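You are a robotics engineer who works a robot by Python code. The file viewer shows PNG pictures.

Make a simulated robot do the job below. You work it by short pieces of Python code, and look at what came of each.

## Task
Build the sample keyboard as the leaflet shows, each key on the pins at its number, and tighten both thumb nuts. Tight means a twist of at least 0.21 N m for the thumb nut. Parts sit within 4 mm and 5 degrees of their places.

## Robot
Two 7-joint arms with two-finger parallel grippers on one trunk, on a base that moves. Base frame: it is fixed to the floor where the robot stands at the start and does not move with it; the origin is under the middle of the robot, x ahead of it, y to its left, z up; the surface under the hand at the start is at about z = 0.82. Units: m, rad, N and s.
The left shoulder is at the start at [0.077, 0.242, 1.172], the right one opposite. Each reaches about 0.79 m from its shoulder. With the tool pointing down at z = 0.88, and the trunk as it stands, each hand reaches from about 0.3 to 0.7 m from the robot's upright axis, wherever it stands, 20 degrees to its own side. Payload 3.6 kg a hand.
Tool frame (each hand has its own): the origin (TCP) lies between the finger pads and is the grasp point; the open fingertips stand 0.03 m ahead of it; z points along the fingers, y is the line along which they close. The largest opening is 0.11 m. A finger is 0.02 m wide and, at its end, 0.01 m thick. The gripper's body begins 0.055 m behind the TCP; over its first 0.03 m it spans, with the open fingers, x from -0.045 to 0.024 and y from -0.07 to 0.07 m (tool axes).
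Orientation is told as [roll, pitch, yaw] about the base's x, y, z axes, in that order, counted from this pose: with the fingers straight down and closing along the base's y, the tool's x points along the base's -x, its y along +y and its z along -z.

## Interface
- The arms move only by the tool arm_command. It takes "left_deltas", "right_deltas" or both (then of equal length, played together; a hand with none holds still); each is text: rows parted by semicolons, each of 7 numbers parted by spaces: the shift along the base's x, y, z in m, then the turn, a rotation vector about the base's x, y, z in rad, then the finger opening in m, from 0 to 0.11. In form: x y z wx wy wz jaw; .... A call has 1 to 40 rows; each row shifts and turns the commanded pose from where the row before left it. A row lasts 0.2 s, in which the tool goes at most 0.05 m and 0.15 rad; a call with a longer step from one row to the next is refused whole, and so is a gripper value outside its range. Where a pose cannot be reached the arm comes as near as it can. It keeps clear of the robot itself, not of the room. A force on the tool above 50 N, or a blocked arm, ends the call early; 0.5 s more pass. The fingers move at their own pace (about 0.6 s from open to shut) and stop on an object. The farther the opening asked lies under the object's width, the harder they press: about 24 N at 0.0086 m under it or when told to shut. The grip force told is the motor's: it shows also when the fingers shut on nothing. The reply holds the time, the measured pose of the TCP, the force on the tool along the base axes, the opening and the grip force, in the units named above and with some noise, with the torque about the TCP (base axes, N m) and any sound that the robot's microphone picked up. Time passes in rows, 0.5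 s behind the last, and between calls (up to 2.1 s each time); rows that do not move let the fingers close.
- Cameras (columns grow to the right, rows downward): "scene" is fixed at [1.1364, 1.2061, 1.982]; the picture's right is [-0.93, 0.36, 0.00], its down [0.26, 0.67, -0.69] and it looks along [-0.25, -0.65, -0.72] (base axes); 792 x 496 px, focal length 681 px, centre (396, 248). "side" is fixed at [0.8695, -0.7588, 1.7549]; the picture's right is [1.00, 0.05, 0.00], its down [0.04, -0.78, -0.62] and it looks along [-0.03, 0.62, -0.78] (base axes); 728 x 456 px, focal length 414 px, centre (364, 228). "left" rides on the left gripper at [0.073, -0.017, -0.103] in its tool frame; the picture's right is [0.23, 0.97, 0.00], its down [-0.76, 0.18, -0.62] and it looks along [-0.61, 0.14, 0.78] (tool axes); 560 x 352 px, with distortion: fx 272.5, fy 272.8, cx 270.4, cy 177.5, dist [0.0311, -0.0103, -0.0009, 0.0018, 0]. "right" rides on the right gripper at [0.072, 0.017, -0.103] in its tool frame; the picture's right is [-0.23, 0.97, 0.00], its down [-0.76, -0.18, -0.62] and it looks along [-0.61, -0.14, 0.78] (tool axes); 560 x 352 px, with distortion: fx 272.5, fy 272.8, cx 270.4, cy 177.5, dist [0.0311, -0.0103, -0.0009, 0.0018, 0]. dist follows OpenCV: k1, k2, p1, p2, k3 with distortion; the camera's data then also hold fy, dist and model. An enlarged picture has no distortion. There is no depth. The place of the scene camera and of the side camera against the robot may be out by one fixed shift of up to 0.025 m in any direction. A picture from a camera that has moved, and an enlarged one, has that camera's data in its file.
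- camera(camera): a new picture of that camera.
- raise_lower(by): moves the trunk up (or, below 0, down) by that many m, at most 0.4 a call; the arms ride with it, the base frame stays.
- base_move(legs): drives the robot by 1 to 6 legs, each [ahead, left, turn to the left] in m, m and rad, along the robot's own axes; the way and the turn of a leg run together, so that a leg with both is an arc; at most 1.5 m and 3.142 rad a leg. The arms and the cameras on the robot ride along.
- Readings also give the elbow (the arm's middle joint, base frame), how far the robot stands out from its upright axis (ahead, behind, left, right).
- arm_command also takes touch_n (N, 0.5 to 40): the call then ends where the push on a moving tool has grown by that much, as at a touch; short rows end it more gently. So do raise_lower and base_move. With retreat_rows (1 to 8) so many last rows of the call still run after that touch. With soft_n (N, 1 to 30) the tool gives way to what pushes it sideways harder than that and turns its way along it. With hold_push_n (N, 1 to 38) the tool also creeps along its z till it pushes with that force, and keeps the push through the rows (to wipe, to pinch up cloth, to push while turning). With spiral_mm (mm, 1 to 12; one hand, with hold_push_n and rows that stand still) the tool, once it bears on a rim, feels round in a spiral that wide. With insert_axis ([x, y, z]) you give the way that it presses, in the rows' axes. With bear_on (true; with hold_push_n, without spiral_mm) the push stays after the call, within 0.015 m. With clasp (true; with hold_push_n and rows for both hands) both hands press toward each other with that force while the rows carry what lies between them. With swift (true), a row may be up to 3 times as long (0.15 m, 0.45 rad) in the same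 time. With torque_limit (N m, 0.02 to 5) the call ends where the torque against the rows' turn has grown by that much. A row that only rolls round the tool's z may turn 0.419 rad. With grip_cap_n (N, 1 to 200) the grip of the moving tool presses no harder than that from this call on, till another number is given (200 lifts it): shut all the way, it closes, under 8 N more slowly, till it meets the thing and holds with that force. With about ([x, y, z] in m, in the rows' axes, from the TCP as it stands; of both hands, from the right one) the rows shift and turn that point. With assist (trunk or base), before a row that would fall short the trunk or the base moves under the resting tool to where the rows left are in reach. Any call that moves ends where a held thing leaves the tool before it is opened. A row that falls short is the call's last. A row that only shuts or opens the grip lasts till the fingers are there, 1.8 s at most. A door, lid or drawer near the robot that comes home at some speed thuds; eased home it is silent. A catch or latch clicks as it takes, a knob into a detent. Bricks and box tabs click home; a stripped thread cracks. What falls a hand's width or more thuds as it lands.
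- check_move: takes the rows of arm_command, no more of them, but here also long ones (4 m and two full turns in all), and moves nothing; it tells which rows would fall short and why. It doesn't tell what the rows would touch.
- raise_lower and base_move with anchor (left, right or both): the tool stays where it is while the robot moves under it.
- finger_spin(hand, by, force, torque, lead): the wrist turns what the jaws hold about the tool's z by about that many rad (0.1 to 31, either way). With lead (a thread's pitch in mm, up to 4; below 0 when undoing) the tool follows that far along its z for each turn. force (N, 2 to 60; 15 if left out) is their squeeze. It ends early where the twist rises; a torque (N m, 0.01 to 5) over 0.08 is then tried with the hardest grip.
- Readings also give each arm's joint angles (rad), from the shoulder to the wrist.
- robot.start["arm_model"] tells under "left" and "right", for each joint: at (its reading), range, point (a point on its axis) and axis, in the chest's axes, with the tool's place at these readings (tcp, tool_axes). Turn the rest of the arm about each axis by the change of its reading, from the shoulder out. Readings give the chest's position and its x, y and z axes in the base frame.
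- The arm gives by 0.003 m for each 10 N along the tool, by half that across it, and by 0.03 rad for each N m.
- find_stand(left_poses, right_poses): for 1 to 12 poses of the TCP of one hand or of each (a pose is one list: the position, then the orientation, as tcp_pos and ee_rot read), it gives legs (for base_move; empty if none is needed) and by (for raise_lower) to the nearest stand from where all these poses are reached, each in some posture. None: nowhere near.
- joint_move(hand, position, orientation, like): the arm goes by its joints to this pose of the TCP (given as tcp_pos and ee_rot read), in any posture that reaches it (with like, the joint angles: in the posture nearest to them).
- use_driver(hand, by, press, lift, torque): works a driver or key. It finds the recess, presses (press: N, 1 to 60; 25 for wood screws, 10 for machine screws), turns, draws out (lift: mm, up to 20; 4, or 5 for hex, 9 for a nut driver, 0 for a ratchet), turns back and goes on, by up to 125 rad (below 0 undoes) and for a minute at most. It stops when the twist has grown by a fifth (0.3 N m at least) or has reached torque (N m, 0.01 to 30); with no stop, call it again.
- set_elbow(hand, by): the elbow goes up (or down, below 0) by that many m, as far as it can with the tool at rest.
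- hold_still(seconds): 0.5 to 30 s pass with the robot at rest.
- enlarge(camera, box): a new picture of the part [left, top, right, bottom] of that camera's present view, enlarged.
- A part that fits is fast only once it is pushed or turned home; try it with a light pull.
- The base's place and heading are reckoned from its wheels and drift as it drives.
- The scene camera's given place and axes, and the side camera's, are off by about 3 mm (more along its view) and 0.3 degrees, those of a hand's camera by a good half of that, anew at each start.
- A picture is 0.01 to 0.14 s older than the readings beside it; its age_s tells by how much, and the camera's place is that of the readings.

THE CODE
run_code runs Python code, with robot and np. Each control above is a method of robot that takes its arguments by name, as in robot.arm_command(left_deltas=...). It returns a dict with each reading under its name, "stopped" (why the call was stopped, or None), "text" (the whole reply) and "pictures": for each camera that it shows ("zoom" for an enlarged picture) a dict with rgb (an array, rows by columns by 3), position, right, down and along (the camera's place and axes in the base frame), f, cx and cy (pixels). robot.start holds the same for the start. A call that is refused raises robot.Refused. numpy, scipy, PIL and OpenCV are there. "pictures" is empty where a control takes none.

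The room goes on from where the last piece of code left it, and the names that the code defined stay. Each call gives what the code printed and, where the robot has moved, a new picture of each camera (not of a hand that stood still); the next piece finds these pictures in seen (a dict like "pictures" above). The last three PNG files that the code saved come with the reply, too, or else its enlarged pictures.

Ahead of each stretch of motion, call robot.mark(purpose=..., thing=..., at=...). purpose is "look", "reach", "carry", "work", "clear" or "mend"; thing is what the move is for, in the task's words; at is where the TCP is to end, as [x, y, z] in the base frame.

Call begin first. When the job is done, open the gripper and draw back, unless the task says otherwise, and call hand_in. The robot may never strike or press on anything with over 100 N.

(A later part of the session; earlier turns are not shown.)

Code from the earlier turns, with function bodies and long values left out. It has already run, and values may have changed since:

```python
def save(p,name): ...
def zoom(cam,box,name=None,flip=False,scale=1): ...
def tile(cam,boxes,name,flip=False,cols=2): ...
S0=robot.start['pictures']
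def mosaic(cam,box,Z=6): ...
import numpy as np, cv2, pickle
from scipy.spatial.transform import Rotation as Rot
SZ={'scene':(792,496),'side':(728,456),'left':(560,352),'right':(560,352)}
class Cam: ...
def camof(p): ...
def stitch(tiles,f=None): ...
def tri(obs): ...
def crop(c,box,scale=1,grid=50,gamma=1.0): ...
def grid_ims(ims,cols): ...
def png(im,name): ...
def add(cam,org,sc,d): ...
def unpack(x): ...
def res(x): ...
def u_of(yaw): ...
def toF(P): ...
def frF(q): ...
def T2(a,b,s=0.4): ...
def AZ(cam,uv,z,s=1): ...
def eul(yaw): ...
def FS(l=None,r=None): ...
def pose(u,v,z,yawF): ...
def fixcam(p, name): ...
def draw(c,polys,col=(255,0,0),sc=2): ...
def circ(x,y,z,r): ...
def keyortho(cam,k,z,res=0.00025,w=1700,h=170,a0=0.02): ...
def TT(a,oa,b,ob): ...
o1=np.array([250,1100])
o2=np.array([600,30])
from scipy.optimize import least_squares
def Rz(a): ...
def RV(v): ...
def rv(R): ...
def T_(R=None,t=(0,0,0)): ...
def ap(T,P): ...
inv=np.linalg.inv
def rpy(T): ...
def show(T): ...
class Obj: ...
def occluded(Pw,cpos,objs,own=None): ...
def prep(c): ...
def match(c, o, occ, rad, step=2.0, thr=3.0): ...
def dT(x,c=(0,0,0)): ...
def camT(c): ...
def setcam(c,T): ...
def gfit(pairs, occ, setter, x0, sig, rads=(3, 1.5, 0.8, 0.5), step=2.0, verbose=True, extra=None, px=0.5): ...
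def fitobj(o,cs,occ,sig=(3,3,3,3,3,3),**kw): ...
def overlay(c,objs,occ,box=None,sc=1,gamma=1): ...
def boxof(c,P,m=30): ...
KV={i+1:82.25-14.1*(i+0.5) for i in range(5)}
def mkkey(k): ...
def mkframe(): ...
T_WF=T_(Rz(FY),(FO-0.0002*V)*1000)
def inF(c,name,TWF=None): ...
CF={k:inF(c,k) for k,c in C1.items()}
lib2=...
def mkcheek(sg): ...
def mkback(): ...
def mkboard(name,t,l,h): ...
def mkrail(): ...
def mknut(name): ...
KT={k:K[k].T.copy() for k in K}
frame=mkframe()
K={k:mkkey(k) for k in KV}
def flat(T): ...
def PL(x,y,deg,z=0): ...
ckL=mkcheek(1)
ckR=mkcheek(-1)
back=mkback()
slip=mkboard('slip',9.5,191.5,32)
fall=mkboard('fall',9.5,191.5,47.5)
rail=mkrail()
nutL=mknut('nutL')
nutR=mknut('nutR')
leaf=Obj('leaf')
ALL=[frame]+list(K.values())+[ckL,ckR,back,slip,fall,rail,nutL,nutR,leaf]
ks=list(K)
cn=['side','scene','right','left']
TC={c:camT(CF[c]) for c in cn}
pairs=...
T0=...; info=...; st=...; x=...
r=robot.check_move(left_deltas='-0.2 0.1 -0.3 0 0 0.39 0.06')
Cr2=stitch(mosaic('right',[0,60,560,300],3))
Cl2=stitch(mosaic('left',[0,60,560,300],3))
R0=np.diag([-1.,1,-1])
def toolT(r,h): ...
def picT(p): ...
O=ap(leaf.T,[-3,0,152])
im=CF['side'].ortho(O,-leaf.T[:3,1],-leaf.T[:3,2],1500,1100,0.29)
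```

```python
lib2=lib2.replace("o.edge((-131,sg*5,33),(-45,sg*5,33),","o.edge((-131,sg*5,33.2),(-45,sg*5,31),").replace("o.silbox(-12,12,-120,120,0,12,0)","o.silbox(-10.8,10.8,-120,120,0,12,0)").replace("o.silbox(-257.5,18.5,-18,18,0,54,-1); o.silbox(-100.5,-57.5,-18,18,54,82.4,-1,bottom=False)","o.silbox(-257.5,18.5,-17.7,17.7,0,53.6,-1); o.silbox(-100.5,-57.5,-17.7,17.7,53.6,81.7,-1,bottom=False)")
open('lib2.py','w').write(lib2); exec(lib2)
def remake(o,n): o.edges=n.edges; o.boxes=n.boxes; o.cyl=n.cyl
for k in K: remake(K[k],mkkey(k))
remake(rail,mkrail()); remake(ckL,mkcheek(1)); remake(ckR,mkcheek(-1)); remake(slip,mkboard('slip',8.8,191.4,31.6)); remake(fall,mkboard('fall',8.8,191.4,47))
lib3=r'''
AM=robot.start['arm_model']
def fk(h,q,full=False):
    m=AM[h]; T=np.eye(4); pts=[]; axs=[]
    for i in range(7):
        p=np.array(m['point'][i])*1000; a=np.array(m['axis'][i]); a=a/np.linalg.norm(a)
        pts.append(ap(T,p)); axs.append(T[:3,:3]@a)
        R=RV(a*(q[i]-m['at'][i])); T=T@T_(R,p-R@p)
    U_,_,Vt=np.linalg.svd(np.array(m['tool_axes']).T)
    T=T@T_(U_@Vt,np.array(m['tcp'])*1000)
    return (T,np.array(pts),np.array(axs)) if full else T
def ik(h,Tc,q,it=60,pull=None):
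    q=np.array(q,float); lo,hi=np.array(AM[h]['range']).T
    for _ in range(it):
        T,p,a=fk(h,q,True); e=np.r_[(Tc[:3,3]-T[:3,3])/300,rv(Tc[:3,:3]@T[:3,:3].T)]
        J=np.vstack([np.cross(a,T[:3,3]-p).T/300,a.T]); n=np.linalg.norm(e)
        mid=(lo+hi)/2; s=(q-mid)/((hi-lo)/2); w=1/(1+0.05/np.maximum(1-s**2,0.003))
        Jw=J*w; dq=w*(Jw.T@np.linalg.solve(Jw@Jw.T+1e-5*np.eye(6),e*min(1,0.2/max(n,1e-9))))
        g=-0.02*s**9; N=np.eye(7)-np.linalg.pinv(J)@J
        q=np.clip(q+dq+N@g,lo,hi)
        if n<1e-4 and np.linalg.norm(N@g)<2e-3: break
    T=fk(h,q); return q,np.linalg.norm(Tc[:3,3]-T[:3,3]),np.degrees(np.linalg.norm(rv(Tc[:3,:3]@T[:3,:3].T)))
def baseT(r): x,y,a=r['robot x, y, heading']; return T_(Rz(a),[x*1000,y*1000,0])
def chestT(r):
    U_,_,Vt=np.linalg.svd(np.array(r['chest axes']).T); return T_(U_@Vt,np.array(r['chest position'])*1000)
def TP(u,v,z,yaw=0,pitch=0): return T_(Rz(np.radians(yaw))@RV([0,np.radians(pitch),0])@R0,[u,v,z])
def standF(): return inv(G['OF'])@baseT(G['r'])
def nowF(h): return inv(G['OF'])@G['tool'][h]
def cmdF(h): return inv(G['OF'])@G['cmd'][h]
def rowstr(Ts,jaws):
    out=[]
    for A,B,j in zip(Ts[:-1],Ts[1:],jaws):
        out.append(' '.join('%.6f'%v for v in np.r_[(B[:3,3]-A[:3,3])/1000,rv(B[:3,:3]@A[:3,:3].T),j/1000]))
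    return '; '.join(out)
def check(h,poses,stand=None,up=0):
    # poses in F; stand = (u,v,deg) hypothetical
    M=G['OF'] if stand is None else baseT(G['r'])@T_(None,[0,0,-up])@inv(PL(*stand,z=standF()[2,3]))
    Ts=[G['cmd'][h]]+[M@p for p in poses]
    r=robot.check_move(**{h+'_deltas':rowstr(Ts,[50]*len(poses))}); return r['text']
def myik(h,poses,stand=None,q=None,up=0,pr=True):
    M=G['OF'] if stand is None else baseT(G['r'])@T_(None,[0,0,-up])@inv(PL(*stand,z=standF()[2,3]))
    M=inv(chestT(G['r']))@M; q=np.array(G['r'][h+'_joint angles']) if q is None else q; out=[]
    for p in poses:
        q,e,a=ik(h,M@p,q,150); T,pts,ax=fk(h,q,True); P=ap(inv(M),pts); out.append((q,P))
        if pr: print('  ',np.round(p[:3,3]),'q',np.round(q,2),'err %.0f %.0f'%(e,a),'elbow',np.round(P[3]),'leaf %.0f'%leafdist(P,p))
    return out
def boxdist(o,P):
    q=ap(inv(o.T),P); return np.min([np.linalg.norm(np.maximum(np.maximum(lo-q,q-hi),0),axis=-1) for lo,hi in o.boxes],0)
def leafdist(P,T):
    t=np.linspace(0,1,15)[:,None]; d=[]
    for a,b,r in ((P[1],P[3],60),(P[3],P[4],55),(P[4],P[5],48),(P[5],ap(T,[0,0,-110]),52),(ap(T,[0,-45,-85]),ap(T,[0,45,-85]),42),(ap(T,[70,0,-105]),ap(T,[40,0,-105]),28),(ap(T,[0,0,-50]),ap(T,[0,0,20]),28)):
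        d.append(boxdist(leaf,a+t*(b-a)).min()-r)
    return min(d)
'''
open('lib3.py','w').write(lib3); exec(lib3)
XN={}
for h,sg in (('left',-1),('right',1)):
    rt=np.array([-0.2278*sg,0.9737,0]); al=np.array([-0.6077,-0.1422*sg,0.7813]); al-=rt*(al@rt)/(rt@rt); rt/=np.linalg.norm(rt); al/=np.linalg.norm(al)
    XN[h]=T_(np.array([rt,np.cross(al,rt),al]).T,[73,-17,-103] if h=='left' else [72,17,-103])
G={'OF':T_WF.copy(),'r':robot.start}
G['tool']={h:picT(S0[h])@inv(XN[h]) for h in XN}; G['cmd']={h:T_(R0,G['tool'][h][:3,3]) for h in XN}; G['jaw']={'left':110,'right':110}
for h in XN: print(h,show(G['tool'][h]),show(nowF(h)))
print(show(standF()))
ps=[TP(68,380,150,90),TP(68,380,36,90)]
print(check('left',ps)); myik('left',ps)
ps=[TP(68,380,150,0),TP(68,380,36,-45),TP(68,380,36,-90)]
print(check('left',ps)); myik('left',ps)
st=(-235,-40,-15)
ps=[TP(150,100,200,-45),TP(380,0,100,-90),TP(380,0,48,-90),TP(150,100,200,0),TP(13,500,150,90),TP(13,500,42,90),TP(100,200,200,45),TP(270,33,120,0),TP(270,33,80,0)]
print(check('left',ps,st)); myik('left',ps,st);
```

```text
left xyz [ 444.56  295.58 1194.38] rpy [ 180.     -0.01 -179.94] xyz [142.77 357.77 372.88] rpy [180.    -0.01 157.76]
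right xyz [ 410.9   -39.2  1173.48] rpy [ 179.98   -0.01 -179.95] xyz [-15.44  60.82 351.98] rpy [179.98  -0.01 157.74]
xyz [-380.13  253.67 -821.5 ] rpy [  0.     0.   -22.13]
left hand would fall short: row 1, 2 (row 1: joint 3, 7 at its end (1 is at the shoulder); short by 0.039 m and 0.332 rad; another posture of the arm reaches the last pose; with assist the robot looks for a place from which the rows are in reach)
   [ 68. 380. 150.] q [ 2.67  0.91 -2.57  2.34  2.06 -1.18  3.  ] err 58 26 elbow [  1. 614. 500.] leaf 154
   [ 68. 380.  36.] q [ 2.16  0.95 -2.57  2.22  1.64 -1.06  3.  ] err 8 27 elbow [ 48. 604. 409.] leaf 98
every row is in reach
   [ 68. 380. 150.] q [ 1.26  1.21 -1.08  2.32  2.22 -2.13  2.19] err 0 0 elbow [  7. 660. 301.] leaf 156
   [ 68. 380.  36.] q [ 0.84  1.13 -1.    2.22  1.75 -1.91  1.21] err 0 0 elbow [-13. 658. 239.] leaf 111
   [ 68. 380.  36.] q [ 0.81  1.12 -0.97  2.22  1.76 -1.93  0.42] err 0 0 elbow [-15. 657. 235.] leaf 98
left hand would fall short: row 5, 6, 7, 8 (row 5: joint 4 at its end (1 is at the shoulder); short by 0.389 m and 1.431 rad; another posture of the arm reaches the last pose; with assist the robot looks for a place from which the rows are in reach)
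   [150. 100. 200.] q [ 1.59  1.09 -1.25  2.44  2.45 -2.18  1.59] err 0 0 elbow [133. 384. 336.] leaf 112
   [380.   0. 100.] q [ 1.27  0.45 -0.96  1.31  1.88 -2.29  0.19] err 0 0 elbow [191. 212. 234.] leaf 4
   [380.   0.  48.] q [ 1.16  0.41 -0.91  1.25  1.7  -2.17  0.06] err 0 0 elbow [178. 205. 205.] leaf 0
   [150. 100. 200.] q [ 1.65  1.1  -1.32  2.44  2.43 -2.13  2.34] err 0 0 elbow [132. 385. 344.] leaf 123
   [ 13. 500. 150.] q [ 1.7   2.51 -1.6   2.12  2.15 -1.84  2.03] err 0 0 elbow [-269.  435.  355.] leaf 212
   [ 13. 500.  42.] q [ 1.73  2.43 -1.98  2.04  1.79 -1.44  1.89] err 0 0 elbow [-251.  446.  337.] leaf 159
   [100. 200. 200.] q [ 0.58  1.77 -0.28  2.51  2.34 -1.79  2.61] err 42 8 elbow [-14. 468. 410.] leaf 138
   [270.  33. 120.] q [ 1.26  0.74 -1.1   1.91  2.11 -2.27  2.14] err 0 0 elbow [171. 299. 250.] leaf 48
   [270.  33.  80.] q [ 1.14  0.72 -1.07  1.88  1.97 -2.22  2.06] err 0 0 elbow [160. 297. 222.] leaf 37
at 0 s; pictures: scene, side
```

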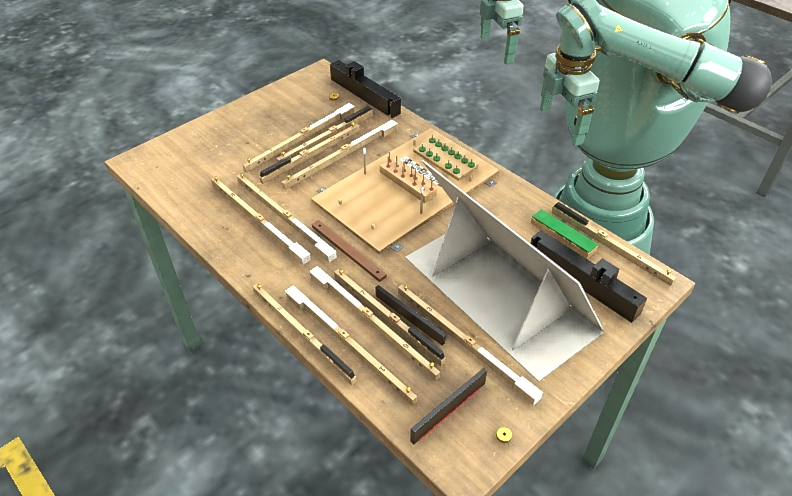

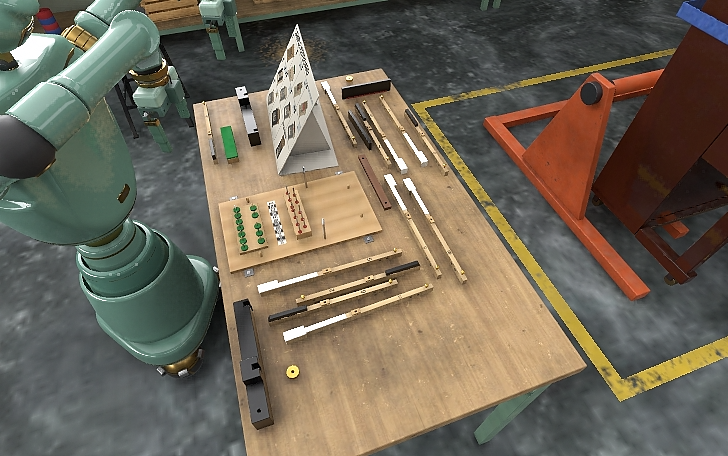

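```python
lib4=r'''
LOG=globals().get('LOG',[])
def upd(r,hands=('left','right'),pr=True):
    G['r']={**G['r'],**{k:v for k,v in r.items() if k!='pictures'}}
    for h in hands:
        p=r['pictures'].get(h) or robot.camera(camera=h)['pictures'][h]
        G['tool'][h]=picT(p)@inv(XN[h]); G['cmd'][h]=G['tool'][h].copy()
        if h+'_tcp_pos' in r: LOG.append((h,toolT(r,h),G['tool'][h].copy()))
        if pr:
            R=G['r']; print(h,'TCP',np.round(vec(nowF(h),G['yaw'][h]),2),'F',R[h+'_wrist_force'],'tq',R[h+'_torque'],'gap',R[h+'_finger_gap'],R[h+'_finger_force'],'q',R[h+'_joint angles'],'elbow',np.round(ap(inv(G['OF']),np.array(R[h+'_elbow'])*1000)))
        G['yaw'][h]=vec(nowF(h),G['yaw'][h])[3]
    if r.get('stopped'): print('STOPPED:',r['stopped'])
    ex=[l for l in r['text'].split('\n') if not l.startswith(('left_','right_','time_s','trunk travel','robot x','stands out','chest '))]
    if ex: print('TEXT:',ex)
def vec(T,near=0):
    R=T[:3,:3]@R0; z=R[:,2]; ax=np.cross([0,0,1],z); n=np.linalg.norm(ax); t=ax/n*np.arctan2(n,z[2]) if n>1e-12 else np.zeros(3)
    Y=RV(-t)@R; y=np.degrees(np.arctan2(Y[1,0],Y[0,0])); y+=360*np.round((near-y)/360)
    return np.r_[T[:3,3],y,np.degrees(t[:2])]
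def mat(v): return T_(RV(np.radians([v[4],v[5],0]))@Rz(np.radians(v[3]))@R0,v[:3])
def cur(h): return vec(nowF(h),G['yaw'][h])
def plan(h,wps,vmax=42,wmax=7.5,blend=60,acc=0.4,start=None,jaw0=None,endslow=None):
    # wps: [u,v,z,yaw,(rx,ry)] + jaw as (vector, jaw); corners are rounded
    P=[np.r_[cur(h) if start is None else start,G['jaw'][h] if jaw0 is None else jaw0]]
    for v,j in wps: P.append(np.r_[np.r_[v,0,0][:6],j])
    P=np.array(P,float); bl=np.broadcast_to(blend,(max(len(P)-2,1),))
    def L(d): return np.maximum(np.linalg.norm(d[...,:3],axis=-1)/vmax,np.linalg.norm(d[...,3:6],axis=-1)/wmax)
    D=[P[0]]; t=np.linspace(0,1,41)[1:,None]
    for i in range(1,len(P)):
        if i==len(P)-1: D+=list(D[-1]+t*(P[i]-D[-1])); break
        a=P[i]+(P[i-1]-P[i])*min(0.5 if i>1 else 0.9,bl[i-1]/vmax/max(L(P[i-1]-P[i]),1e-6)); b=P[i]+(P[i+1]-P[i])*min(0.5 if i<len(P)-2 else 0.9,bl[i-1]/vmax/max(L(P[i+1]-P[i]),1e-6))
        D+=list(D[-1]+t*(a-D[-1])); D+=list((1-t)**2*a+2*t*(1-t)*P[i]+t**2*b)
    D=np.array(D); s=np.r_[0,np.cumsum(L(np.diff(D,axis=0))+1e-9)]; S=s[-1]
    n=1
    while True:
        i=np.arange(n); w=np.minimum(1,np.minimum((i+0.6)*acc,(n-i-0.4)*(endslow or acc)))
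        if w.sum()>=S: break
        n+=1
    ss=np.r_[0,np.cumsum(w)]*S/w.sum()
    return np.stack([np.interp(ss,s,D[:,k]) for k in range(7)],1)
def rows_of(Q): return rowstr([G['OF']@mat(q) for q in Q],np.clip(Q[1:,6],0,110))
def hold(Q,n,jaw=None):
    E=np.tile(Q[-1],(n,1))
    if jaw is not None: E[:,6]=jaw
    return np.vstack([Q,E])
def run(Qs,pr=True,**kw):
    n=max(len(Q) for Q in Qs.values()); Qs={h:hold(Q,n-len(Q)) for h,Q in Qs.items()}
    for i in range(0,n-1,40):
        r=robot.arm_command(**{h+'_deltas':rows_of(Q[i:i+41]) for h,Q in Qs.items()},**kw)
        if r['stopped']: break
    for h,Q in Qs.items(): G['jaw'][h]=Q[-1,6]; G['yaw'][h]=Q[-1,3]
    upd(r,tuple(Qs),pr)
    if pr:
        for h,Q in Qs.items(): print('   rows',n-1,'miss',np.round(cur(h)-Q[-1,:6],2))
    return r
def chk(h,Q):
    idx=np.unique(np.linspace(0,len(Q)-1,min(len(Q),41)).round().astype(int))
    return robot.check_move(**{h+'_deltas':rows_of(Q[idx])})['text']
def mark(purpose,thing,v):
    robot.mark(purpose=purpose,thing=thing,at=[round(float(a),4) for a in ap(G['OF'],np.array(v[:3],float))/1000])
def legs_to(stands):
    T=standF(); out=[]; y0=rpy(T)[2]
    for u,v,d in stands:
        N=PL(u,v,d,T[2,3]); D=inv(T)@N; a=np.radians((d-y0+180)%360-180)
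        Vm=np.eye(2) if abs(a)<1e-6 else np.array([[np.sin(a),np.cos(a)-1],[1-np.cos(a),np.sin(a)]])/a
        x=np.linalg.solve(Vm,D[:2,3]/1000); out.append([round(float(x[0]),4),round(float(x[1]),4),round(float(a),4)]); T=N; y0=d
    return out
def drive(stands,**kw):
    y0=rpy(standF())[2]; legs=legs_to(stands); r=robot.base_move(legs=legs,**kw)
    for h in G['yaw']: G['yaw'][h]+=np.degrees(sum(l[2] for l in legs))
    upd(r); print('legs',legs,'stand',show(standF()),'chest',r['chest position'],r['chest axes'][0]); return r
def after(h,stand):
    return (PL(*stand,z=standF()[2,3])@inv(standF())@nowF(h))[:3,3]
'''
open('lib4.py','w').write(lib4); exec(lib4)
G['yaw']={'left':-22.,'right':-22.}
mark('reach','back rail',cur('right')+[0,0,80,0,0,0])
r=robot.raise_lower(by=0.08); upd(r); print(r['text'])
```

```text
left TCP [142.44 358.2  451.29 -22.3   -0.26   0.05] F [0.6, 1.0, 0.1] tq [-0.01, 0.04, 0.01] gap 0.1101 0.1 q [2.499, 0.869, -2.049, 1.672, 2.824, -2.119, 1.442] elbow [-10. 600. 586.]
right TCP [-16.36  60.12 431.22 -22.23  -0.22   0.04] F [0.7, 0.0, 0.9] tq [-0.02, 0.03, 0.04] gap 0.11 0.0 q [2.257, 0.314, -1.7, 1.651, -1.644, 1.943, -2.468] elbow [-211. -151.  599.]
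time_s: 1.6
left_tcp_pos: [0.445, 0.297, 1.2738]
left_ee_rot: [-0.002, -0.001, 0.0]
left_wrist_force: [0.6, 1.0, 0.1]
left_torque: [-0.01, 0.04, 0.01]
left_finger_gap: 0.1101
left_finger_force: 0.1
left_joint angles: [2.499, 0.869, -2.049, 1.672, 2.824, -2.119, 1.442]
left_elbow: [0.2112, 0.4618, 1.4078]
right_tcp_pos: [0.411, -0.0404, 1.2511]
right_ee_rot: [-0.005, -0.003, 0.001]
right_wrist_force: [0.7, 0.0, 0.9]
right_torque: [-0.02, 0.03, 0.04]
right_finger_gap: 0.11
right_finger_force: 0.0
right_joint angles: [2.257, 0.314, -1.7, 1.651, -1.644, 1.943, -2.468]
right_elbow: [0.3102, -0.3098, 1.4204]
trunk travel left (down, up): [-0.368, 0.395]
robot x, y, heading: [0.0003, 0.0008, 0.003]
stands out: [0.495, 0.27, 0.54, 0.371]
chest position: [0.0338, 0.0, 1.2538]
chest axes: [[0.9955, 0.0, -0.0947], [0.0, 1.0, -0.0003], [0.0947, 0.0003, 0.9955]]
at 2 s; pictures: scene, right, left, side
```

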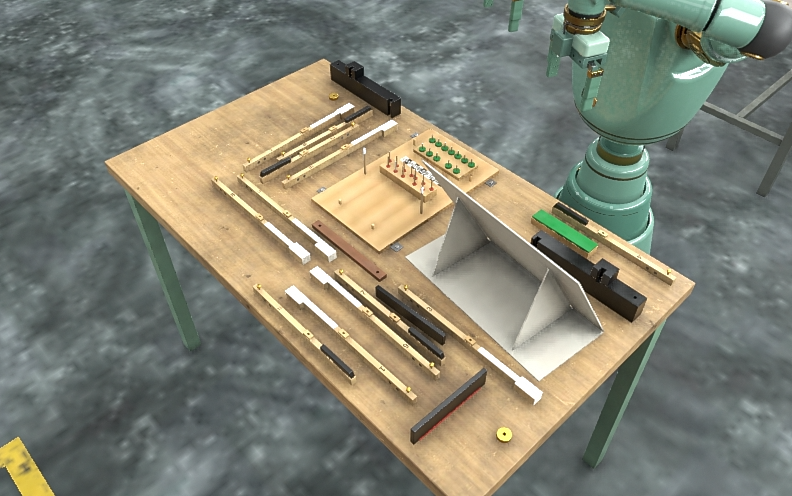

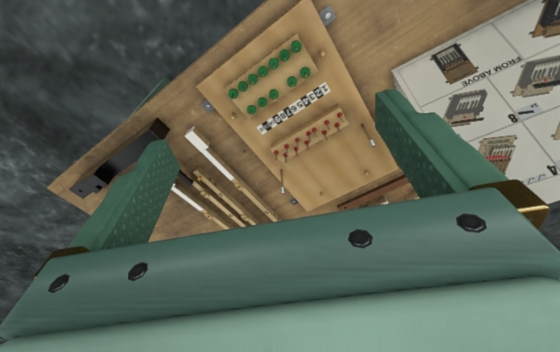

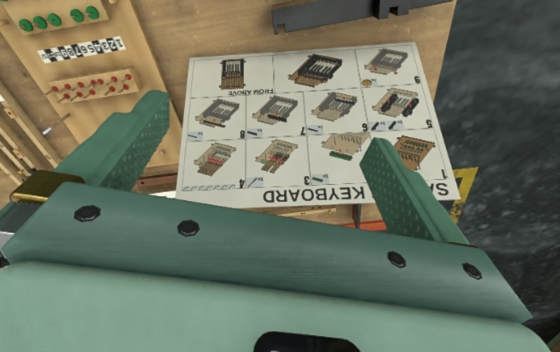

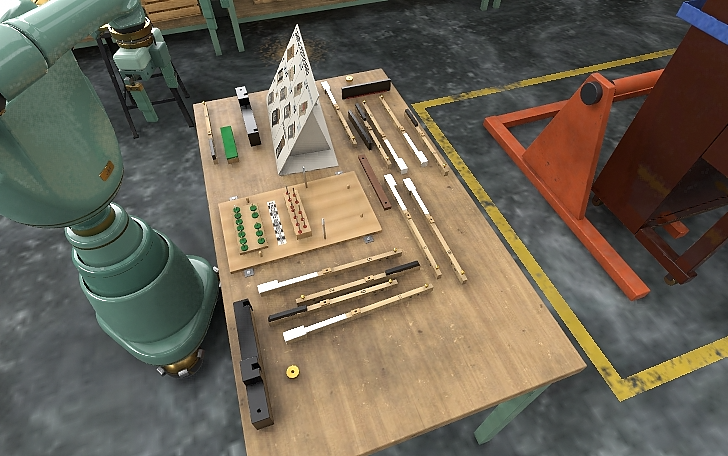

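```python
lib5=r'''
def grab(cam,box,Z):
    W,H=SZ[cam]; tw,th=int(W/Z),int(H/Z); x0,y0,x1,y1=[int(round(b)) for b in box]
    x0,y0,x1,y1=max(x0,0),max(y0,0),min(x1,W),min(y1,H)
    nx=max(1,int(np.ceil((x1-x0-5)/(tw-5)))); ny=max(1,int(np.ceil((y1-y0-5)/(th-5))))
    xs=np.linspace(x0,x1-tw,nx) if nx>1 else [(x0+x1-tw)/2]; ys=np.linspace(y0,y1-th,ny) if ny>1 else [(y0+y1-th)/2]
    T=[]
    for y in ys:
        for x in xs:
            xx=int(np.clip(x,0,W-tw)); yy=int(np.clip(y,0,H-th)); T.append(zoom(cam,[xx,yy,xx+tw,yy+th]))
    return stitch(T)
def handcam(h,Z=2.6,box=(0,0,560,250)):
    c=grab(h,box,Z); c.rep=T_(c.R.T,c.pos*1000); c.name=h
    setcam(c,inv(G['OF'])@c.rep@inv(XN[h])@XT[h]); return c
def fixed(name,P,Z=6,m=25):
    c0=Cam(None,CF[name].pos,CF[name].R,S0[name]['f'],S0[name]['cx'],S0[name]['cy'])
    c=grab(name,boxof(c0,P,m/6),Z); c.pos=CF[name].pos.copy(); c.R=CF[name].R.copy(); c.name=name; return c
def static(): return [o for o in ALL if o.edges and o not in G['held'].values() and o not in (nutL,nutR)]
def locate(c,rads=(4,2,1,0.6),sig=(5,5,2,.5,.5,1),objs=None,store=True,verbose=True):
    T0=camT(c); d=c.R[2]+0.25*(-c.R[1]); ctr=c.pos+d*(30-c.pos[2])/d[2]
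    def st(x): setcam(c,dT(x,ctr)@T0)
    objs=[o for o in (objs or static()) if match(c,o,ALL,1,6) is not None]
    x,sd,info=gfit([(c,o) for o in objs],ALL,st,np.zeros(6),sig,rads=rads,verbose=False)
    if verbose: print(c.name,'shift',np.round(x,2),'sd',np.round(sd,2),[i[1:] for i in info])
    if store: HE.append(dict(h=c.name,rep=c.rep,vis=camT(c),ctr=ctr,sd=sd,stand=G['stand']))
    return x,sd
def calib(verbose=True,last=60):
    E=HE[-last:]; S=sorted({e['stand'] for e in E})
    for s in S: OFS.setdefault(s,G['OF'].copy())
    def un(x):
        X={h:dT(x[6*i:6*i+6],XN[h][:3,3])@XN[h] for i,h in enumerate(('left','right'))}
        return X,{s:OFS[s]@dT(x[12+6*i:18+6*i],(250,0,0)) for i,s in enumerate(S)}
    def rs(x,raw=False):
        X,O=un(x); r=[]
        for e in E:
            D=inv(O[e['stand']])@e['rep']@inv(XN[e['h']])@X[e['h']]@inv(e['vis'])
            d=np.r_[ap(D,e['ctr'])-e['ctr'],100*rv(D[:3,:3])]
            r.append(d if raw else d/np.sqrt(e['sd']**2+np.array([.2,.2,.25,.12,.12,.08])**2))
        if raw: return r
        r.append((x[:6]-XP['left'])/[.7,.7,1,.3,.3,.3]); r.append((x[6:12]-XP['right'])/[.7,.7,1,.3,.3,.3])
        zs=[O[s][2,3] for s in S]
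        for s in S: r.append(np.r_[O[s][2,:2]/0.002,(O[s][2,3]-np.mean(zs))/0.5])
        r.append(x[12:]/50)
        return np.concatenate(r)
    so=least_squares(rs,np.zeros(12+6*len(S)),loss='soft_l1'); X,O=un(so.x); XT.update(X); OFS.update(O)
    if G['stand'] in O: G['OF']=O[G['stand']].copy()
    if verbose:
        print('X left',np.round(so.x[:6],2),'right',np.round(so.x[6:12],2),'OF',show(G['OF']))
        for e,d in list(zip(E,rs(so.x,True)))[-int(verbose):]: print('  ',e['h'],e['stand'],np.round(d,2))
'''
open('lib5.py','w').write(lib5); exec(lib5)
XP={'left':np.array([-1.05,-0.97,-0.3,0,0,0]),'right':np.array([-1.9,0,3.7,0,0,0])}
XT={h:dT(XP[h],XN[h][:3,3])@XN[h] for h in XN}
HE=[]; OFS={}; G['stand']=0; G['held']={}
for h in XN:
    c=CF[h]; c.rep=picT(S0[h]); locate(c,rads=(1,0.6))
cs={}
for h in XN:
    cs[h]=handcam(h); locate(cs[h],rads=(6,3,1.5,1))
calib(4)
st=(-350,330,10)
ps=[TP(13,500,250,-45),TP(13,500,80,-90),TP(13,500,40,-90),TP(0,600,200,-90)]
print(check('left',ps,st)); myik('left',ps,st);
ps=[TP(68,380,250,45),TP(68,380,80,90),TP(68,380,36,90),TP(40,250,200,90)]
print(check('right',ps,st)); myik('right',ps,st);
st=(-205,0,5)
ps=[TP(150,-50,200,60),TP(380,0,100,90),TP(380,0,48,90),TP(255,-297,150,0),TP(255,-297,42,0),TP(280,-35,80,0),TP(268,-268,150,90),TP(268,-268,42,180),TP(268,-200,150,90),TP(280,61,80,0)]
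print(check('right',ps,st)); myik('right',ps,st);
ps=[TP(130,250,200,-90),TP(200,100,200,-135),TP(280,33,120,-180),TP(280,33,80,-180)]
print(check('left',ps,st)); myik('left',ps,st);
png(overlay(cs['right'],[frame,K[5],K[2],rail],ALL),'a.png')
```

```text
left shift [-0.05 -0.01  0.21  0.05  0.01  0.01] sd [0.12 0.16 0.33 0.05 0.06 0.03] [('frame', '982/1028', 0.13), ('k2', '30/66', 0.07), ('k5', '71/128', 0.13), ('k9', '5/5', 0.02), ('rail', '9/11', 0.41)]
right shift [-0.04 -0.01  0.05  0.1  -0.03 -0.02] sd [0.05 0.03 0.12 0.03 0.06 0.02] [('frame', '1611/1718', 0.13), ('k2', '128/128', 0.08), ('k5', '241/241', 0.12), ('k6', '2/37', 0.39), ('k9', '121/127', 0.08), ('k10', '98/98', 0.07), ('k12', '3/41', 0.14), ('ckR', '245/308', 0.08), ('rail', '2/26', 0.31)]
left shift [ 0.13  0.56  2.83 -0.12 -0.05 -0.15] sd [0.08 0.14 0.22 0.04 0.06 0.02] [('frame', '1141/1152', 0.21), ('k1', '141/141', 0.07), ('k2', '120/156', 0.14), ('k5', '175/193', 0.16), ('k8', '7/26', 1.14), ('k9', '87/87', 0.15), ('k10', '72/116', 0.14), ('k12', '34/34', 0.29), ('ckL', '212/247', 0.17), ('fall', '87/89', 0.34), ('rail', '113/119', 0.15)]
right shift [ 1.44  2.66  0.49  0.18 -0.12 -0.17] sd [0.09 0.07 0.24 0.06 0.07 0.03] [('frame', '1846/1875', 0.2), ('k2', '228/229', 0.17), ('k5', '344/345', 0.13), ('k9', '216/217', 0.17), ('k10', '192/192', 0.09), ('ckR', '342/365', 0.16), ('rail', '175/178', 0.15)]
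X left [-0.94 -1.06 -1.39 -0.02 -0.18  0.04] right [-2.01  0.09  4.7  -0.25 -0.05  0.02] OF xyz [450.03 -90.27 819.98] rpy [ 0.02 -0.07 22.38]
   left 0 [ 0.51  1.04  1.32 -0.06  0.07 -0.1 ]
   right 0 [-0.99  1.51  1.57  0.   -0.2  -0.12]
   left 0 [-1.28  0.86  0.72 -0.01  0.13 -0.14]
   right 0 [-3.41  0.74  1.27 -0.04  0.23 -0.1 ]
every row is in reach
   [ 13. 500. 250.] q [ 1.91  0.56 -1.82  2.06  2.19 -1.64  0.99] err 0 0 elbow [-95. 763. 493.] leaf 262
   [ 13. 500.  80.] q [ 1.43  0.53 -1.83  1.91  1.69 -1.54  0.16] err 0 0 elbow [-92. 755. 358.] leaf 177
   [ 13. 500.  40.] q [ 1.34  0.51 -1.84  1.83  1.59 -1.48  0.11] err 0 0 elbow [-96. 748. 333.] leaf 158
   [  0. 600. 200.] q [ 1.71  0.89 -1.77  2.13  2.02 -1.7   0.01] err 0 0 elbow [-162.  835.  436.] leaf 256
right hand would fall short: row 2, 3, 4 (row 2: joint 7 at its end (1 is at the shoulder); short by 0.091 m and 0.419 rad; another posture of the arm reaches the last pose; with assist the robot looks for a place from which the rows are in reach)
   [ 68. 380. 250.] q [ 1.93  0.26 -1.85  1.75 -1.82  1.58 -2.79] err 0 0 elbow [ 48.  99. 505.] leaf 205
   [ 68. 380.  80.] q [ 1.68  0.33 -2.07  1.65 -2.18  1.31 -3.  ] err 98 30 elbow [ 56.  75. 422.] leaf 120
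   [ 68. 380.  36.] q [ 1.69  0.21 -2.26  1.57 -2.04  1.08 -3.  ] err 84 23 elbow [ 56. 110. 422.] leaf 98
   [ 40. 250. 200.] q [ 2.46  0.34 -2.47  2.18 -1.54  0.7  -3.  ] err 68 19 elbow [-18.  53. 630.] leaf 193
right hand would fall short: row 2, 3, 4, 7, 8, 9, 10 (row 2: joint 7 at its end (1 is at the shoulder); short by 0.21 m and 0.436 rad; another posture of the arm reaches the last pose; with assist the robot looks for a place from which the rows are in reach)
   [150. -50. 200.] q [ 1.91  0.44 -1.98  2.13 -1.94  1.42 -2.86] err 0 0 elbow [ 164. -320.  493.] leaf 239
   [380.   0. 100.] q [ 2.    0.64 -2.15  1.41 -1.85  1.04 -3.  ] err 271 68 elbow [ 137. -382.  504.] leaf 138
   [380.   0.  48.] q [ 1.91  0.7  -1.89  1.37 -2.16  1.02 -3.  ] err 369 73 elbow [ 133. -397.  485.] leaf 149
   [ 255. -297.  150.] q [ 1.51  1.12 -1.67  1.88 -2.2   1.63 -2.77] err 0 0 elbow [  50. -491.  404.] leaf 397
   [ 255. -297.   42.] q [ 1.28  1.02 -1.7   1.7  -2.24  1.35 -2.68] err 0 0 elbow [  62. -472.  358.] leaf 397
   [280. -35.  80.] q [ 1.38  0.34 -1.68  1.46 -2.29  1.6  -2.37] err 0 0 elbow [ 164. -290.  344.] leaf 133
   [ 268. -268.  150.] q [ 2.7   1.15 -2.57  1.81 -1.41  1.14 -3.  ] err 227 92 elbow [ -16. -507.  542.] leaf 401
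   [ 268. -268.   42.] q [ 0.98  0.91 -1.26  1.66 -2.49  1.63  0.33] err 0 0 elbow [  57. -452.  304.] leaf 368
   [ 268. -200.  150.] q [ 1.26  0.85 -1.34  1.83 -2.46  1.9   2.  ] err 0 0 elbow [  98. -434.  350.] leaf 334
   [280.  61.  80.] q [ 0.97 -0.01 -1.01  1.25 -2.86  2.09  3.  ] err 52 34 elbow [ 114. -190.  244.] leaf 37
left hand would fall short: row 2, 3 (row 2: the arm would meet the other arm; short by 0.004 m and 0.017 rad; another posture of the arm reaches the last pose; with assist the robot looks for a place from which the rows are in reach)
   [130. 250. 200.] q [ 1.71  0.99 -1.78  2.27  2.   -1.71  0.16] err 0 0 elbow [  1. 505. 435.] leaf 115
   [200. 100. 200.] q [ 1.63  0.44 -1.67  1.88  2.06 -1.78 -0.44] err 0 0 elbow [112. 374. 419.] leaf 73
   [280.  33. 120.] q [ 1.37  0.11 -1.54  1.29  1.85 -1.8  -1.48] err 0 0 elbow [126. 276. 342.] leaf 66
   [280.  33.  80.] q [ 1.29  0.09 -1.55  1.22  1.75 -1.72 -1.55] err 0 0 elbow [118. 268. 319.] leaf 65
at 2 s; pictures: scene, side, a.png
```

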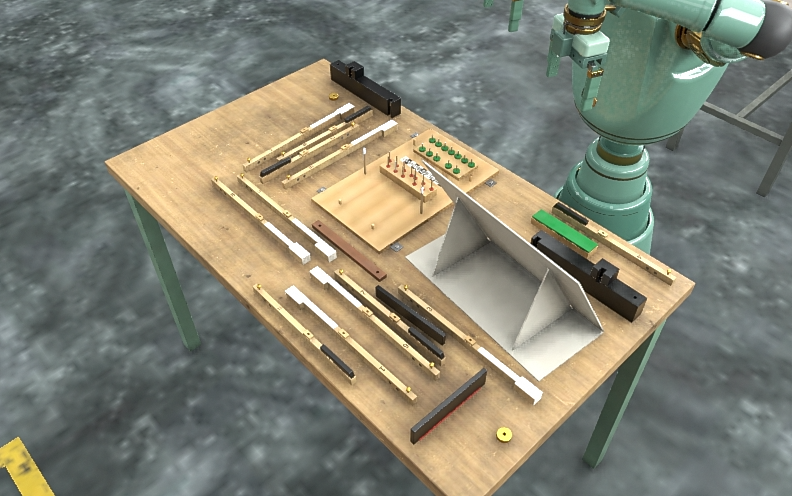

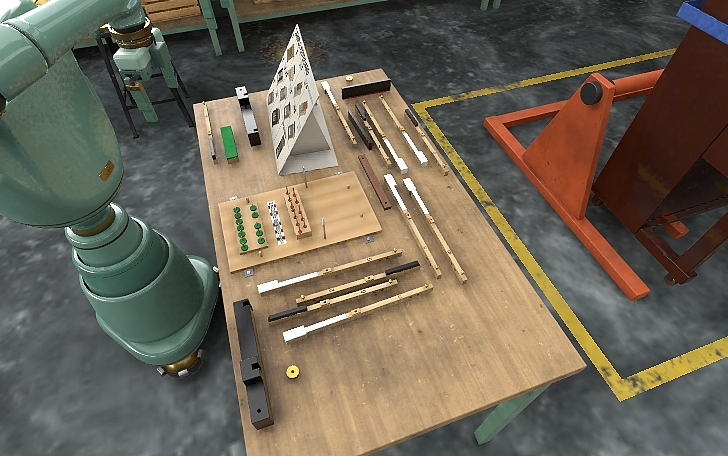

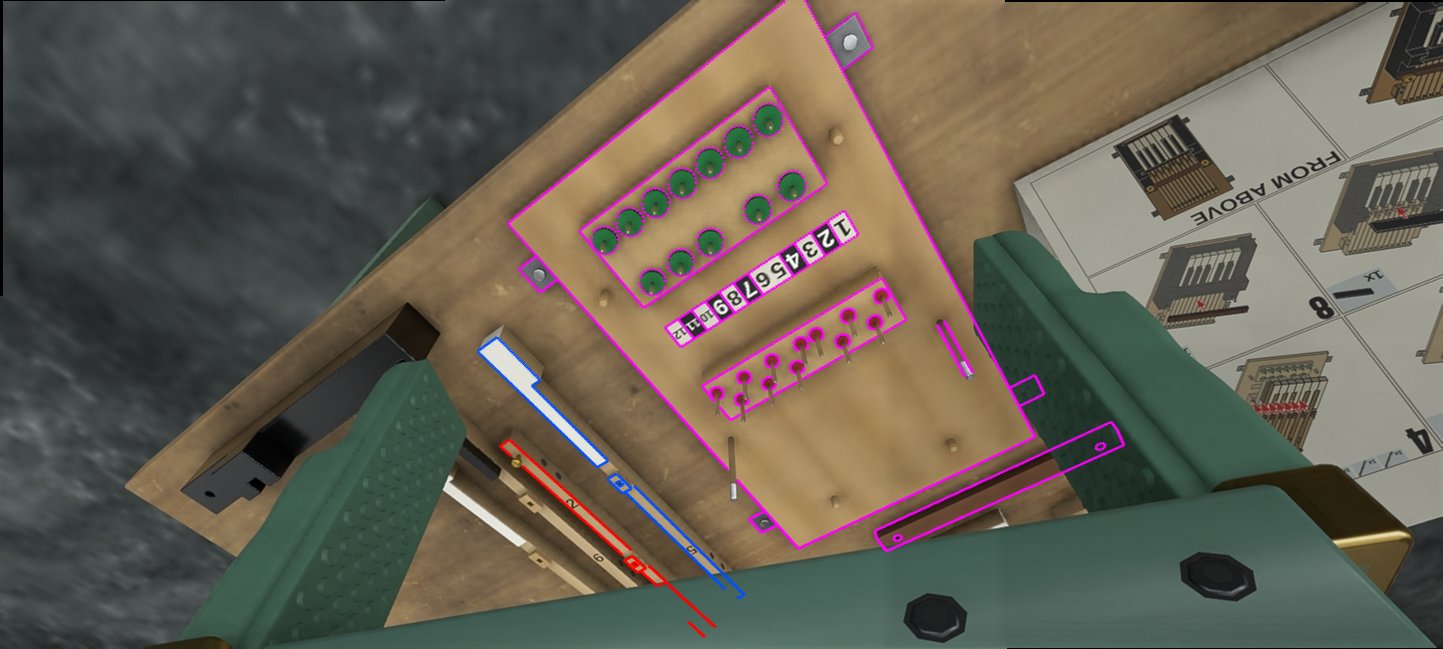

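```python
lib5=lib5.replace("X,O=un(so.x); XT.update(X); OFS.update(O)","RS=rs(so.x,True); X,O=un(so.x); XT.update(X); OFS.update(O)").replace("zip(E,rs(so.x,True))","zip(E,RS)")
open('lib5.py','w').write(lib5); exec(lib5)
for i in range(2):
    r=robot.camera(camera='right'); p=r['pictures']['right']; print(r['text'][:200],p['position'],p['down'],p['age_s'])
for i in range(3):
    r=robot.hold_still(seconds=0.5); 
    for h in ('right','left'):
        p=robot.camera(camera=h)['pictures'][h]; T=picT(p)@inv(XN[h]); q=r[h+'_joint angles']
        print(r['time_s'],h,r[h+'_tcp_pos'],r[h+'_ee_rot'],'cam',np.round(vec(T),2),'fk',np.round(vec(chestT(r)@fk(h,q)),2),p['age_s'])
for h in XN:
    cs[h]=handcam(h); locate(cs[h],rads=(6,3,1.5,1))
calib(6)
```

```text
taken [ 0.3382 -0.0229  1.3556] [ 0.7605 -0.1747  0.6254] 0.021
taken [ 0.3382 -0.0229  1.3556] [ 0.7605 -0.1747  0.6254] 0.021
2.1 right [0.4109, -0.0407, 1.2514] [0.001, 0.003, -0.003] cam [ 410.92  -40.09 1252.45    0.01    0.06    0.27] fk [ 409.4   -39.69 1252.44    0.02    0.02    0.12] 0.03
2.1 left [0.4434, 0.2963, 1.2735] [0.0, 0.005, 0.001] cam [ 442.72  295.5  1274.31    0.01   -0.06    0.37] fk [ 442.58  296.31 1275.44    0.12   -0.03    0.24] 0.038
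2.6 right [0.4107, -0.0408, 1.2514] [0.001, 0.003, -0.001] cam [ 410.68  -40.24 1252.51    0.04    0.06    0.3 ] fk [ 409.04  -40.   1252.47   -0.04   -0.03    0.19] 0.038
2.6 left [0.4433, 0.2962, 1.2737] [0.0, 0.005, 0.001] cam [ 442.61  295.42 1274.5     0.02   -0.06    0.38] fk [ 442.55  295.65 1275.62    0.04    0.06    0.23] 0.046
3.1 right [0.4106, -0.0408, 1.2515] [0.001, 0.003, -0.001] cam [ 410.61  -40.24 1252.63    0.05    0.05    0.28] fk [ 408.67  -40.   1252.47   -0.03   -0.      0.3 ] 0.047
3.1 left [0.4433, 0.2961, 1.2738] [0.0, 0.005, 0.001] cam [ 442.62  295.31 1274.51    0.02   -0.06    0.37] fk [ 442.31  295.27 1275.62    0.02   -0.02    0.31] 0.022
left shift [ 1.12 -1.05  0.33 -0.08 -0.08  0.02] sd [0.08 0.14 0.22 0.04 0.06 0.02] [('frame', '1149/1160', 0.21), ('k1', '128/128', 0.07), ('k2', '117/154', 0.14), ('k5', '175/196', 0.15), ('k8', '16/18', 0.2), ('k9', '87/87', 0.16), ('k10', '65/114', 0.11), ('k12', '26/26', 0.27), ('ckL', '234/260', 0.16), ('fall', '85/85', 0.36), ('rail', '115/122', 0.18)]
right shift [ 0.74  0.17  0.64 -0.05  0.04 -0.02] sd [0.09 0.07 0.24 0.07 0.07 0.03] [('frame', '1866/1897', 0.21), ('k2', '220/222', 0.18), ('k5', '335/337', 0.13), ('k9', '210/211', 0.19), ('k10', '189/189', 0.12), ('k11', '1/46', 1.01), ('ckL', '2/2', 0.25), ('ckR', '321/347', 0.15), ('rail', '162/165', 0.13)]
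X left [-0.82 -1.21 -1.41  0.03 -0.23  0.07] right [-2.12  0.24  4.62 -0.23 -0.07  0.06] OF xyz [449.66 -90.64 819.95] rpy [ 0.01 -0.08 22.36]
   left 0 [ 1.8  -0.06  0.42 -0.06 -0.07  0.03]
   right 0 [ 1.05  0.47  0.31  0.03 -0.33 -0.01]
   left 0 [ 0.04 -0.24 -0.13 -0.01 -0.01 -0.01]
   right 0 [-1.33 -0.3   0.04 -0.01  0.1   0.02]
   left 0 [-0.75  0.87 -0.16  0.04  0.06 -0.02]
   right 0 [-0.04 -0.04 -0.47  0.04 -0.04  0.02]
at 3 s; pictures: scene, side, 202_zoom.png, 203_zoom.png, 204_zoom.png
```

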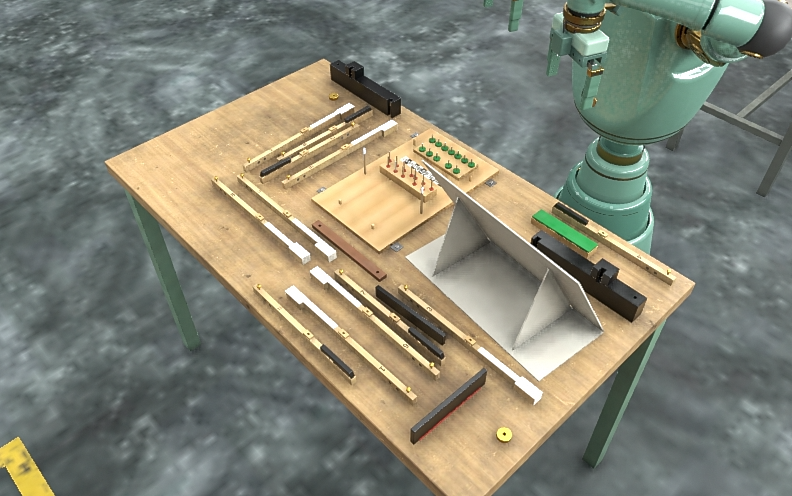

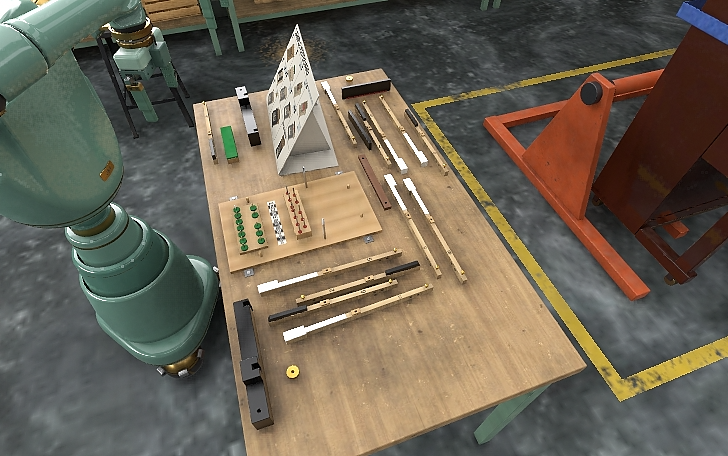

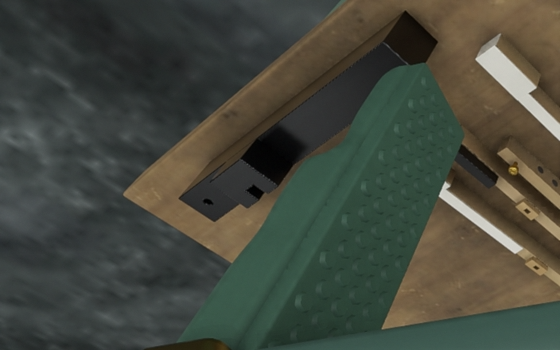

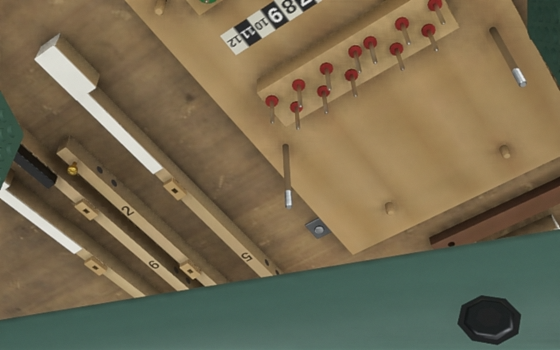

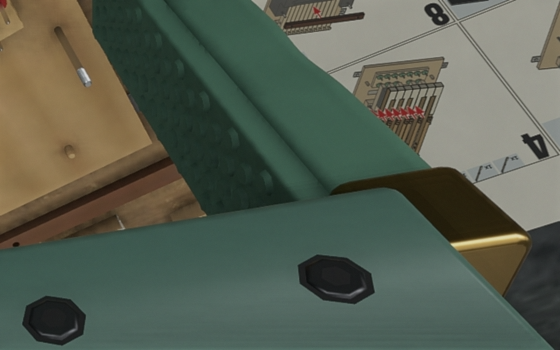

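```python
HE[:]=[HE[0],HE[1],HE[4],HE[5]]
st=(-350,330,10)
ps=[TP(68,380,250,-45),TP(68,380,80,-90),TP(68,380,36,-90),TP(40,250,200,-90)]
print(check('right',ps,st)); myik('right',ps,st);
mark('reach','back rail',after('right',st))
r=drive([st]); G['stand']+=1
```

```text
every row is in reach
   [ 68. 380. 250.] q [ 1.87  0.27 -1.79  1.75 -1.9   1.65 -1.24] err 0 0 elbow [ 51.  95. 490.] leaf 205
   [ 68. 380.  80.] q [ 1.49  0.23 -1.88  1.61 -2.19  1.47 -0.38] err 0 0 elbow [ 50. 109. 370.] leaf 120
   [ 68. 380.  36.] q [ 1.4   0.2  -1.91  1.52 -2.22  1.4  -0.38] err 0 0 elbow [ 43. 116. 343.] leaf 98
   [ 40. 250. 200.] q [ 1.78  0.7  -1.85  2.16 -2.09  1.61 -0.42] err 0 0 elbow [ 27. -32. 454.] leaf 193
left TCP [ 37.53 698.23 453.9    9.77  -0.14   0.43] F [0.6, 0.8, 0.1] tq [-0.01, 0.05, 0.02] gap 0.1101 0.1 q [2.501, 0.862, -2.053, 1.665, 2.834, -2.126, 1.443] elbow [-216.  821.  588.]
right TCP [ 62.27 360.84 431.73   9.83   0.02   0.45] F [-0.4, 1.1, -0.5] tq [0.0, -0.05, 0.02] gap 0.11 0.1 q [2.253, 0.314, -1.7, 1.646, -1.639, 1.946, -2.473] elbow [ 10.  78. 603.]
legs [[0.0242, 0.0786, 0.5618]] stand xyz [-350.8   330.57 -819.51] rpy [0.   0.08 9.84] chest [0.03, 0.0998, 1.2547] [0.8421, 0.5311, -0.0941]
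at 5 s; pictures: scene, right, left, side
```

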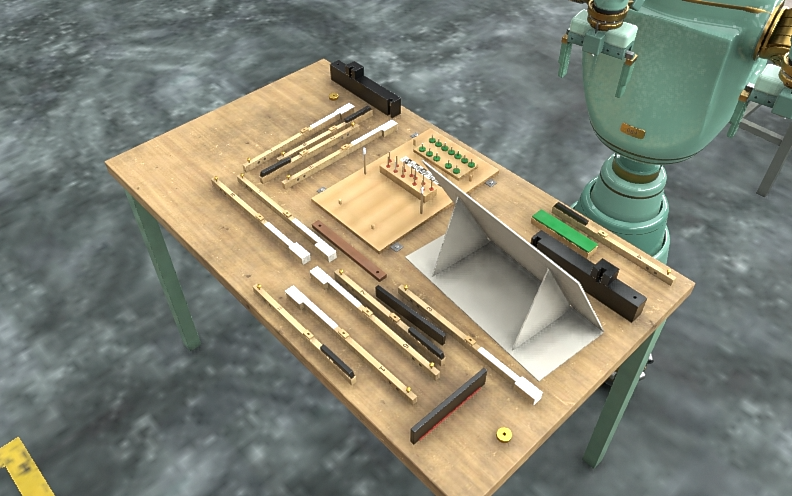

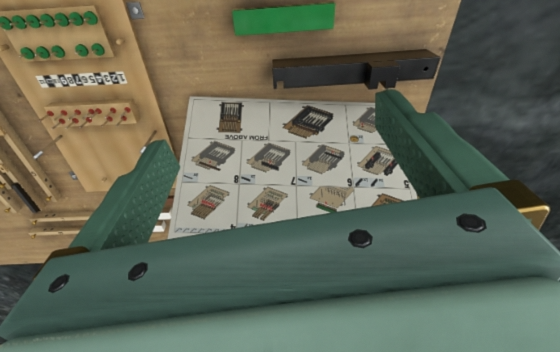

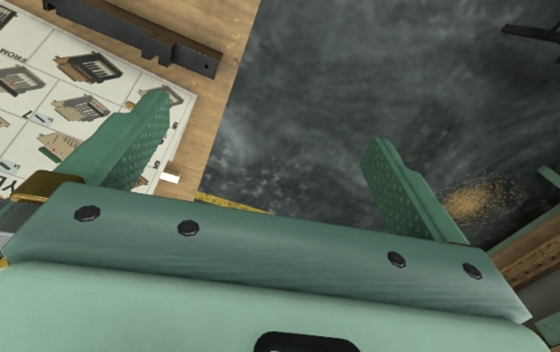

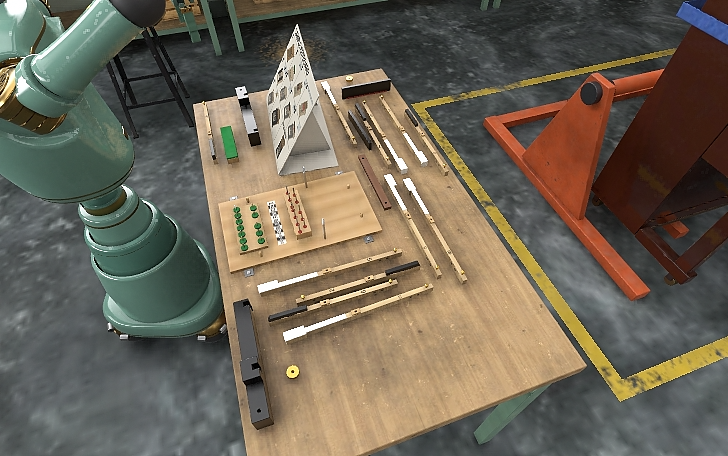

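```python
lib5=lib5.replace("O[s][2,:2]/0.002","O[s][2,:2]/0.0007")
open('lib5.py','w').write(lib5); exec(lib5)
c=handcam('right'); locate(c,rads=(8,4,2,1)); calib(5)
print(cur('right'))
b=back.T[:3,3]
Q=hold(plan('right',[([b[0],b[1],170,-90],56),([b[0],b[1],80,-90],56)]),2)
print(chk('right',Q))
mark('reach','back rail',[b[0],b[1],36])
r=run({'right':Q})
c=handcam('right'); locate(c); calib(3)
png(overlay(c,[back,K[4],ckL],ALL),'a.png')
```

```text
right shift [-0.02 -3.33  2.42 -0.08 -0.16  0.05] sd [0.07 0.1  0.2  0.05 0.06 0.02] [('frame', '1442/1457', 0.23), ('k2', '121/122', 0.28), ('k5', '198/198', 0.17), ('k8', '160/160', 0.14), ('k9', '32/32', 0.21), ('k10', '51/51', 0.22), ('k12', '185/185', 0.12), ('ckL', '396/440', 0.14), ('back', '196/196', 0.41), ('rail', '12/17', 0.32)]
X left [-1.05 -1.12 -0.95  0.09 -0.21  0.01] right [-1.89  0.15  4.28 -0.13  0.03 -0.02] OF xyz [448.1  -88.36 818.43] rpy [-0.02  0.02 22.37]
   left 0 [ 2.17 -0.43  0.29 -0.08 -0.11  0.02]
   right 0 [ 0.39  0.23  0.64  0.01 -0.28 -0.  ]
   left 0 [-0.41  0.46 -0.28  0.02  0.03 -0.03]
   right 0 [-0.81 -0.33 -0.16  0.01  0.01  0.02]
   right 1 [ 0.    0.   -0.2   0.    0.06  0.  ]
[ 62.1622 357.9323 433.517    9.8179   0.0488   0.349 ]
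every row is in reach
right TCP [ 69.16 380.54  82.02 -89.82  -0.06   0.37] F [0.0, 0.3, -0.2] tq [0.0, 0.01, 0.0] gap 0.0568 0.0 q [1.503, 0.218, -1.901, 1.604, -2.162, 1.445, -0.374] elbow [ 53. 109. 374.]
TEXT: ["right joints allow a turn about the tool's z of: [3.84, -2.793]"]
   rows 20 miss [ 1.08  0.29  2.02  0.18 -0.06  0.37]
right shift [ 1.4  -0.87 -1.69 -0.1   0.11 -0.08] sd [0.12 0.13 0.14 0.36 0.34 0.16] [('k4', '75/75', 0.06), ('ckL', '107/120', 0.07)]
X left [-0.94 -0.69 -1.06  0.04 -0.19 -0.02] right [-1.72  1.1   4.39 -0.14  0.03 -0.03] OF xyz [447.49 -87.55 819.63] rpy [-0.    0.02 22.39]
   right 0 [-0.77 -0.24 -0.32  0.01  0.    0.02]
   right 1 [ 0.05 -0.02 -1.57 -0.    0.06 -0.01]
   right 1 [-0.06  0.03  0.29  0.08 -0.13  0.07]
at 10 s; pictures: scene, right, side, a.png
```

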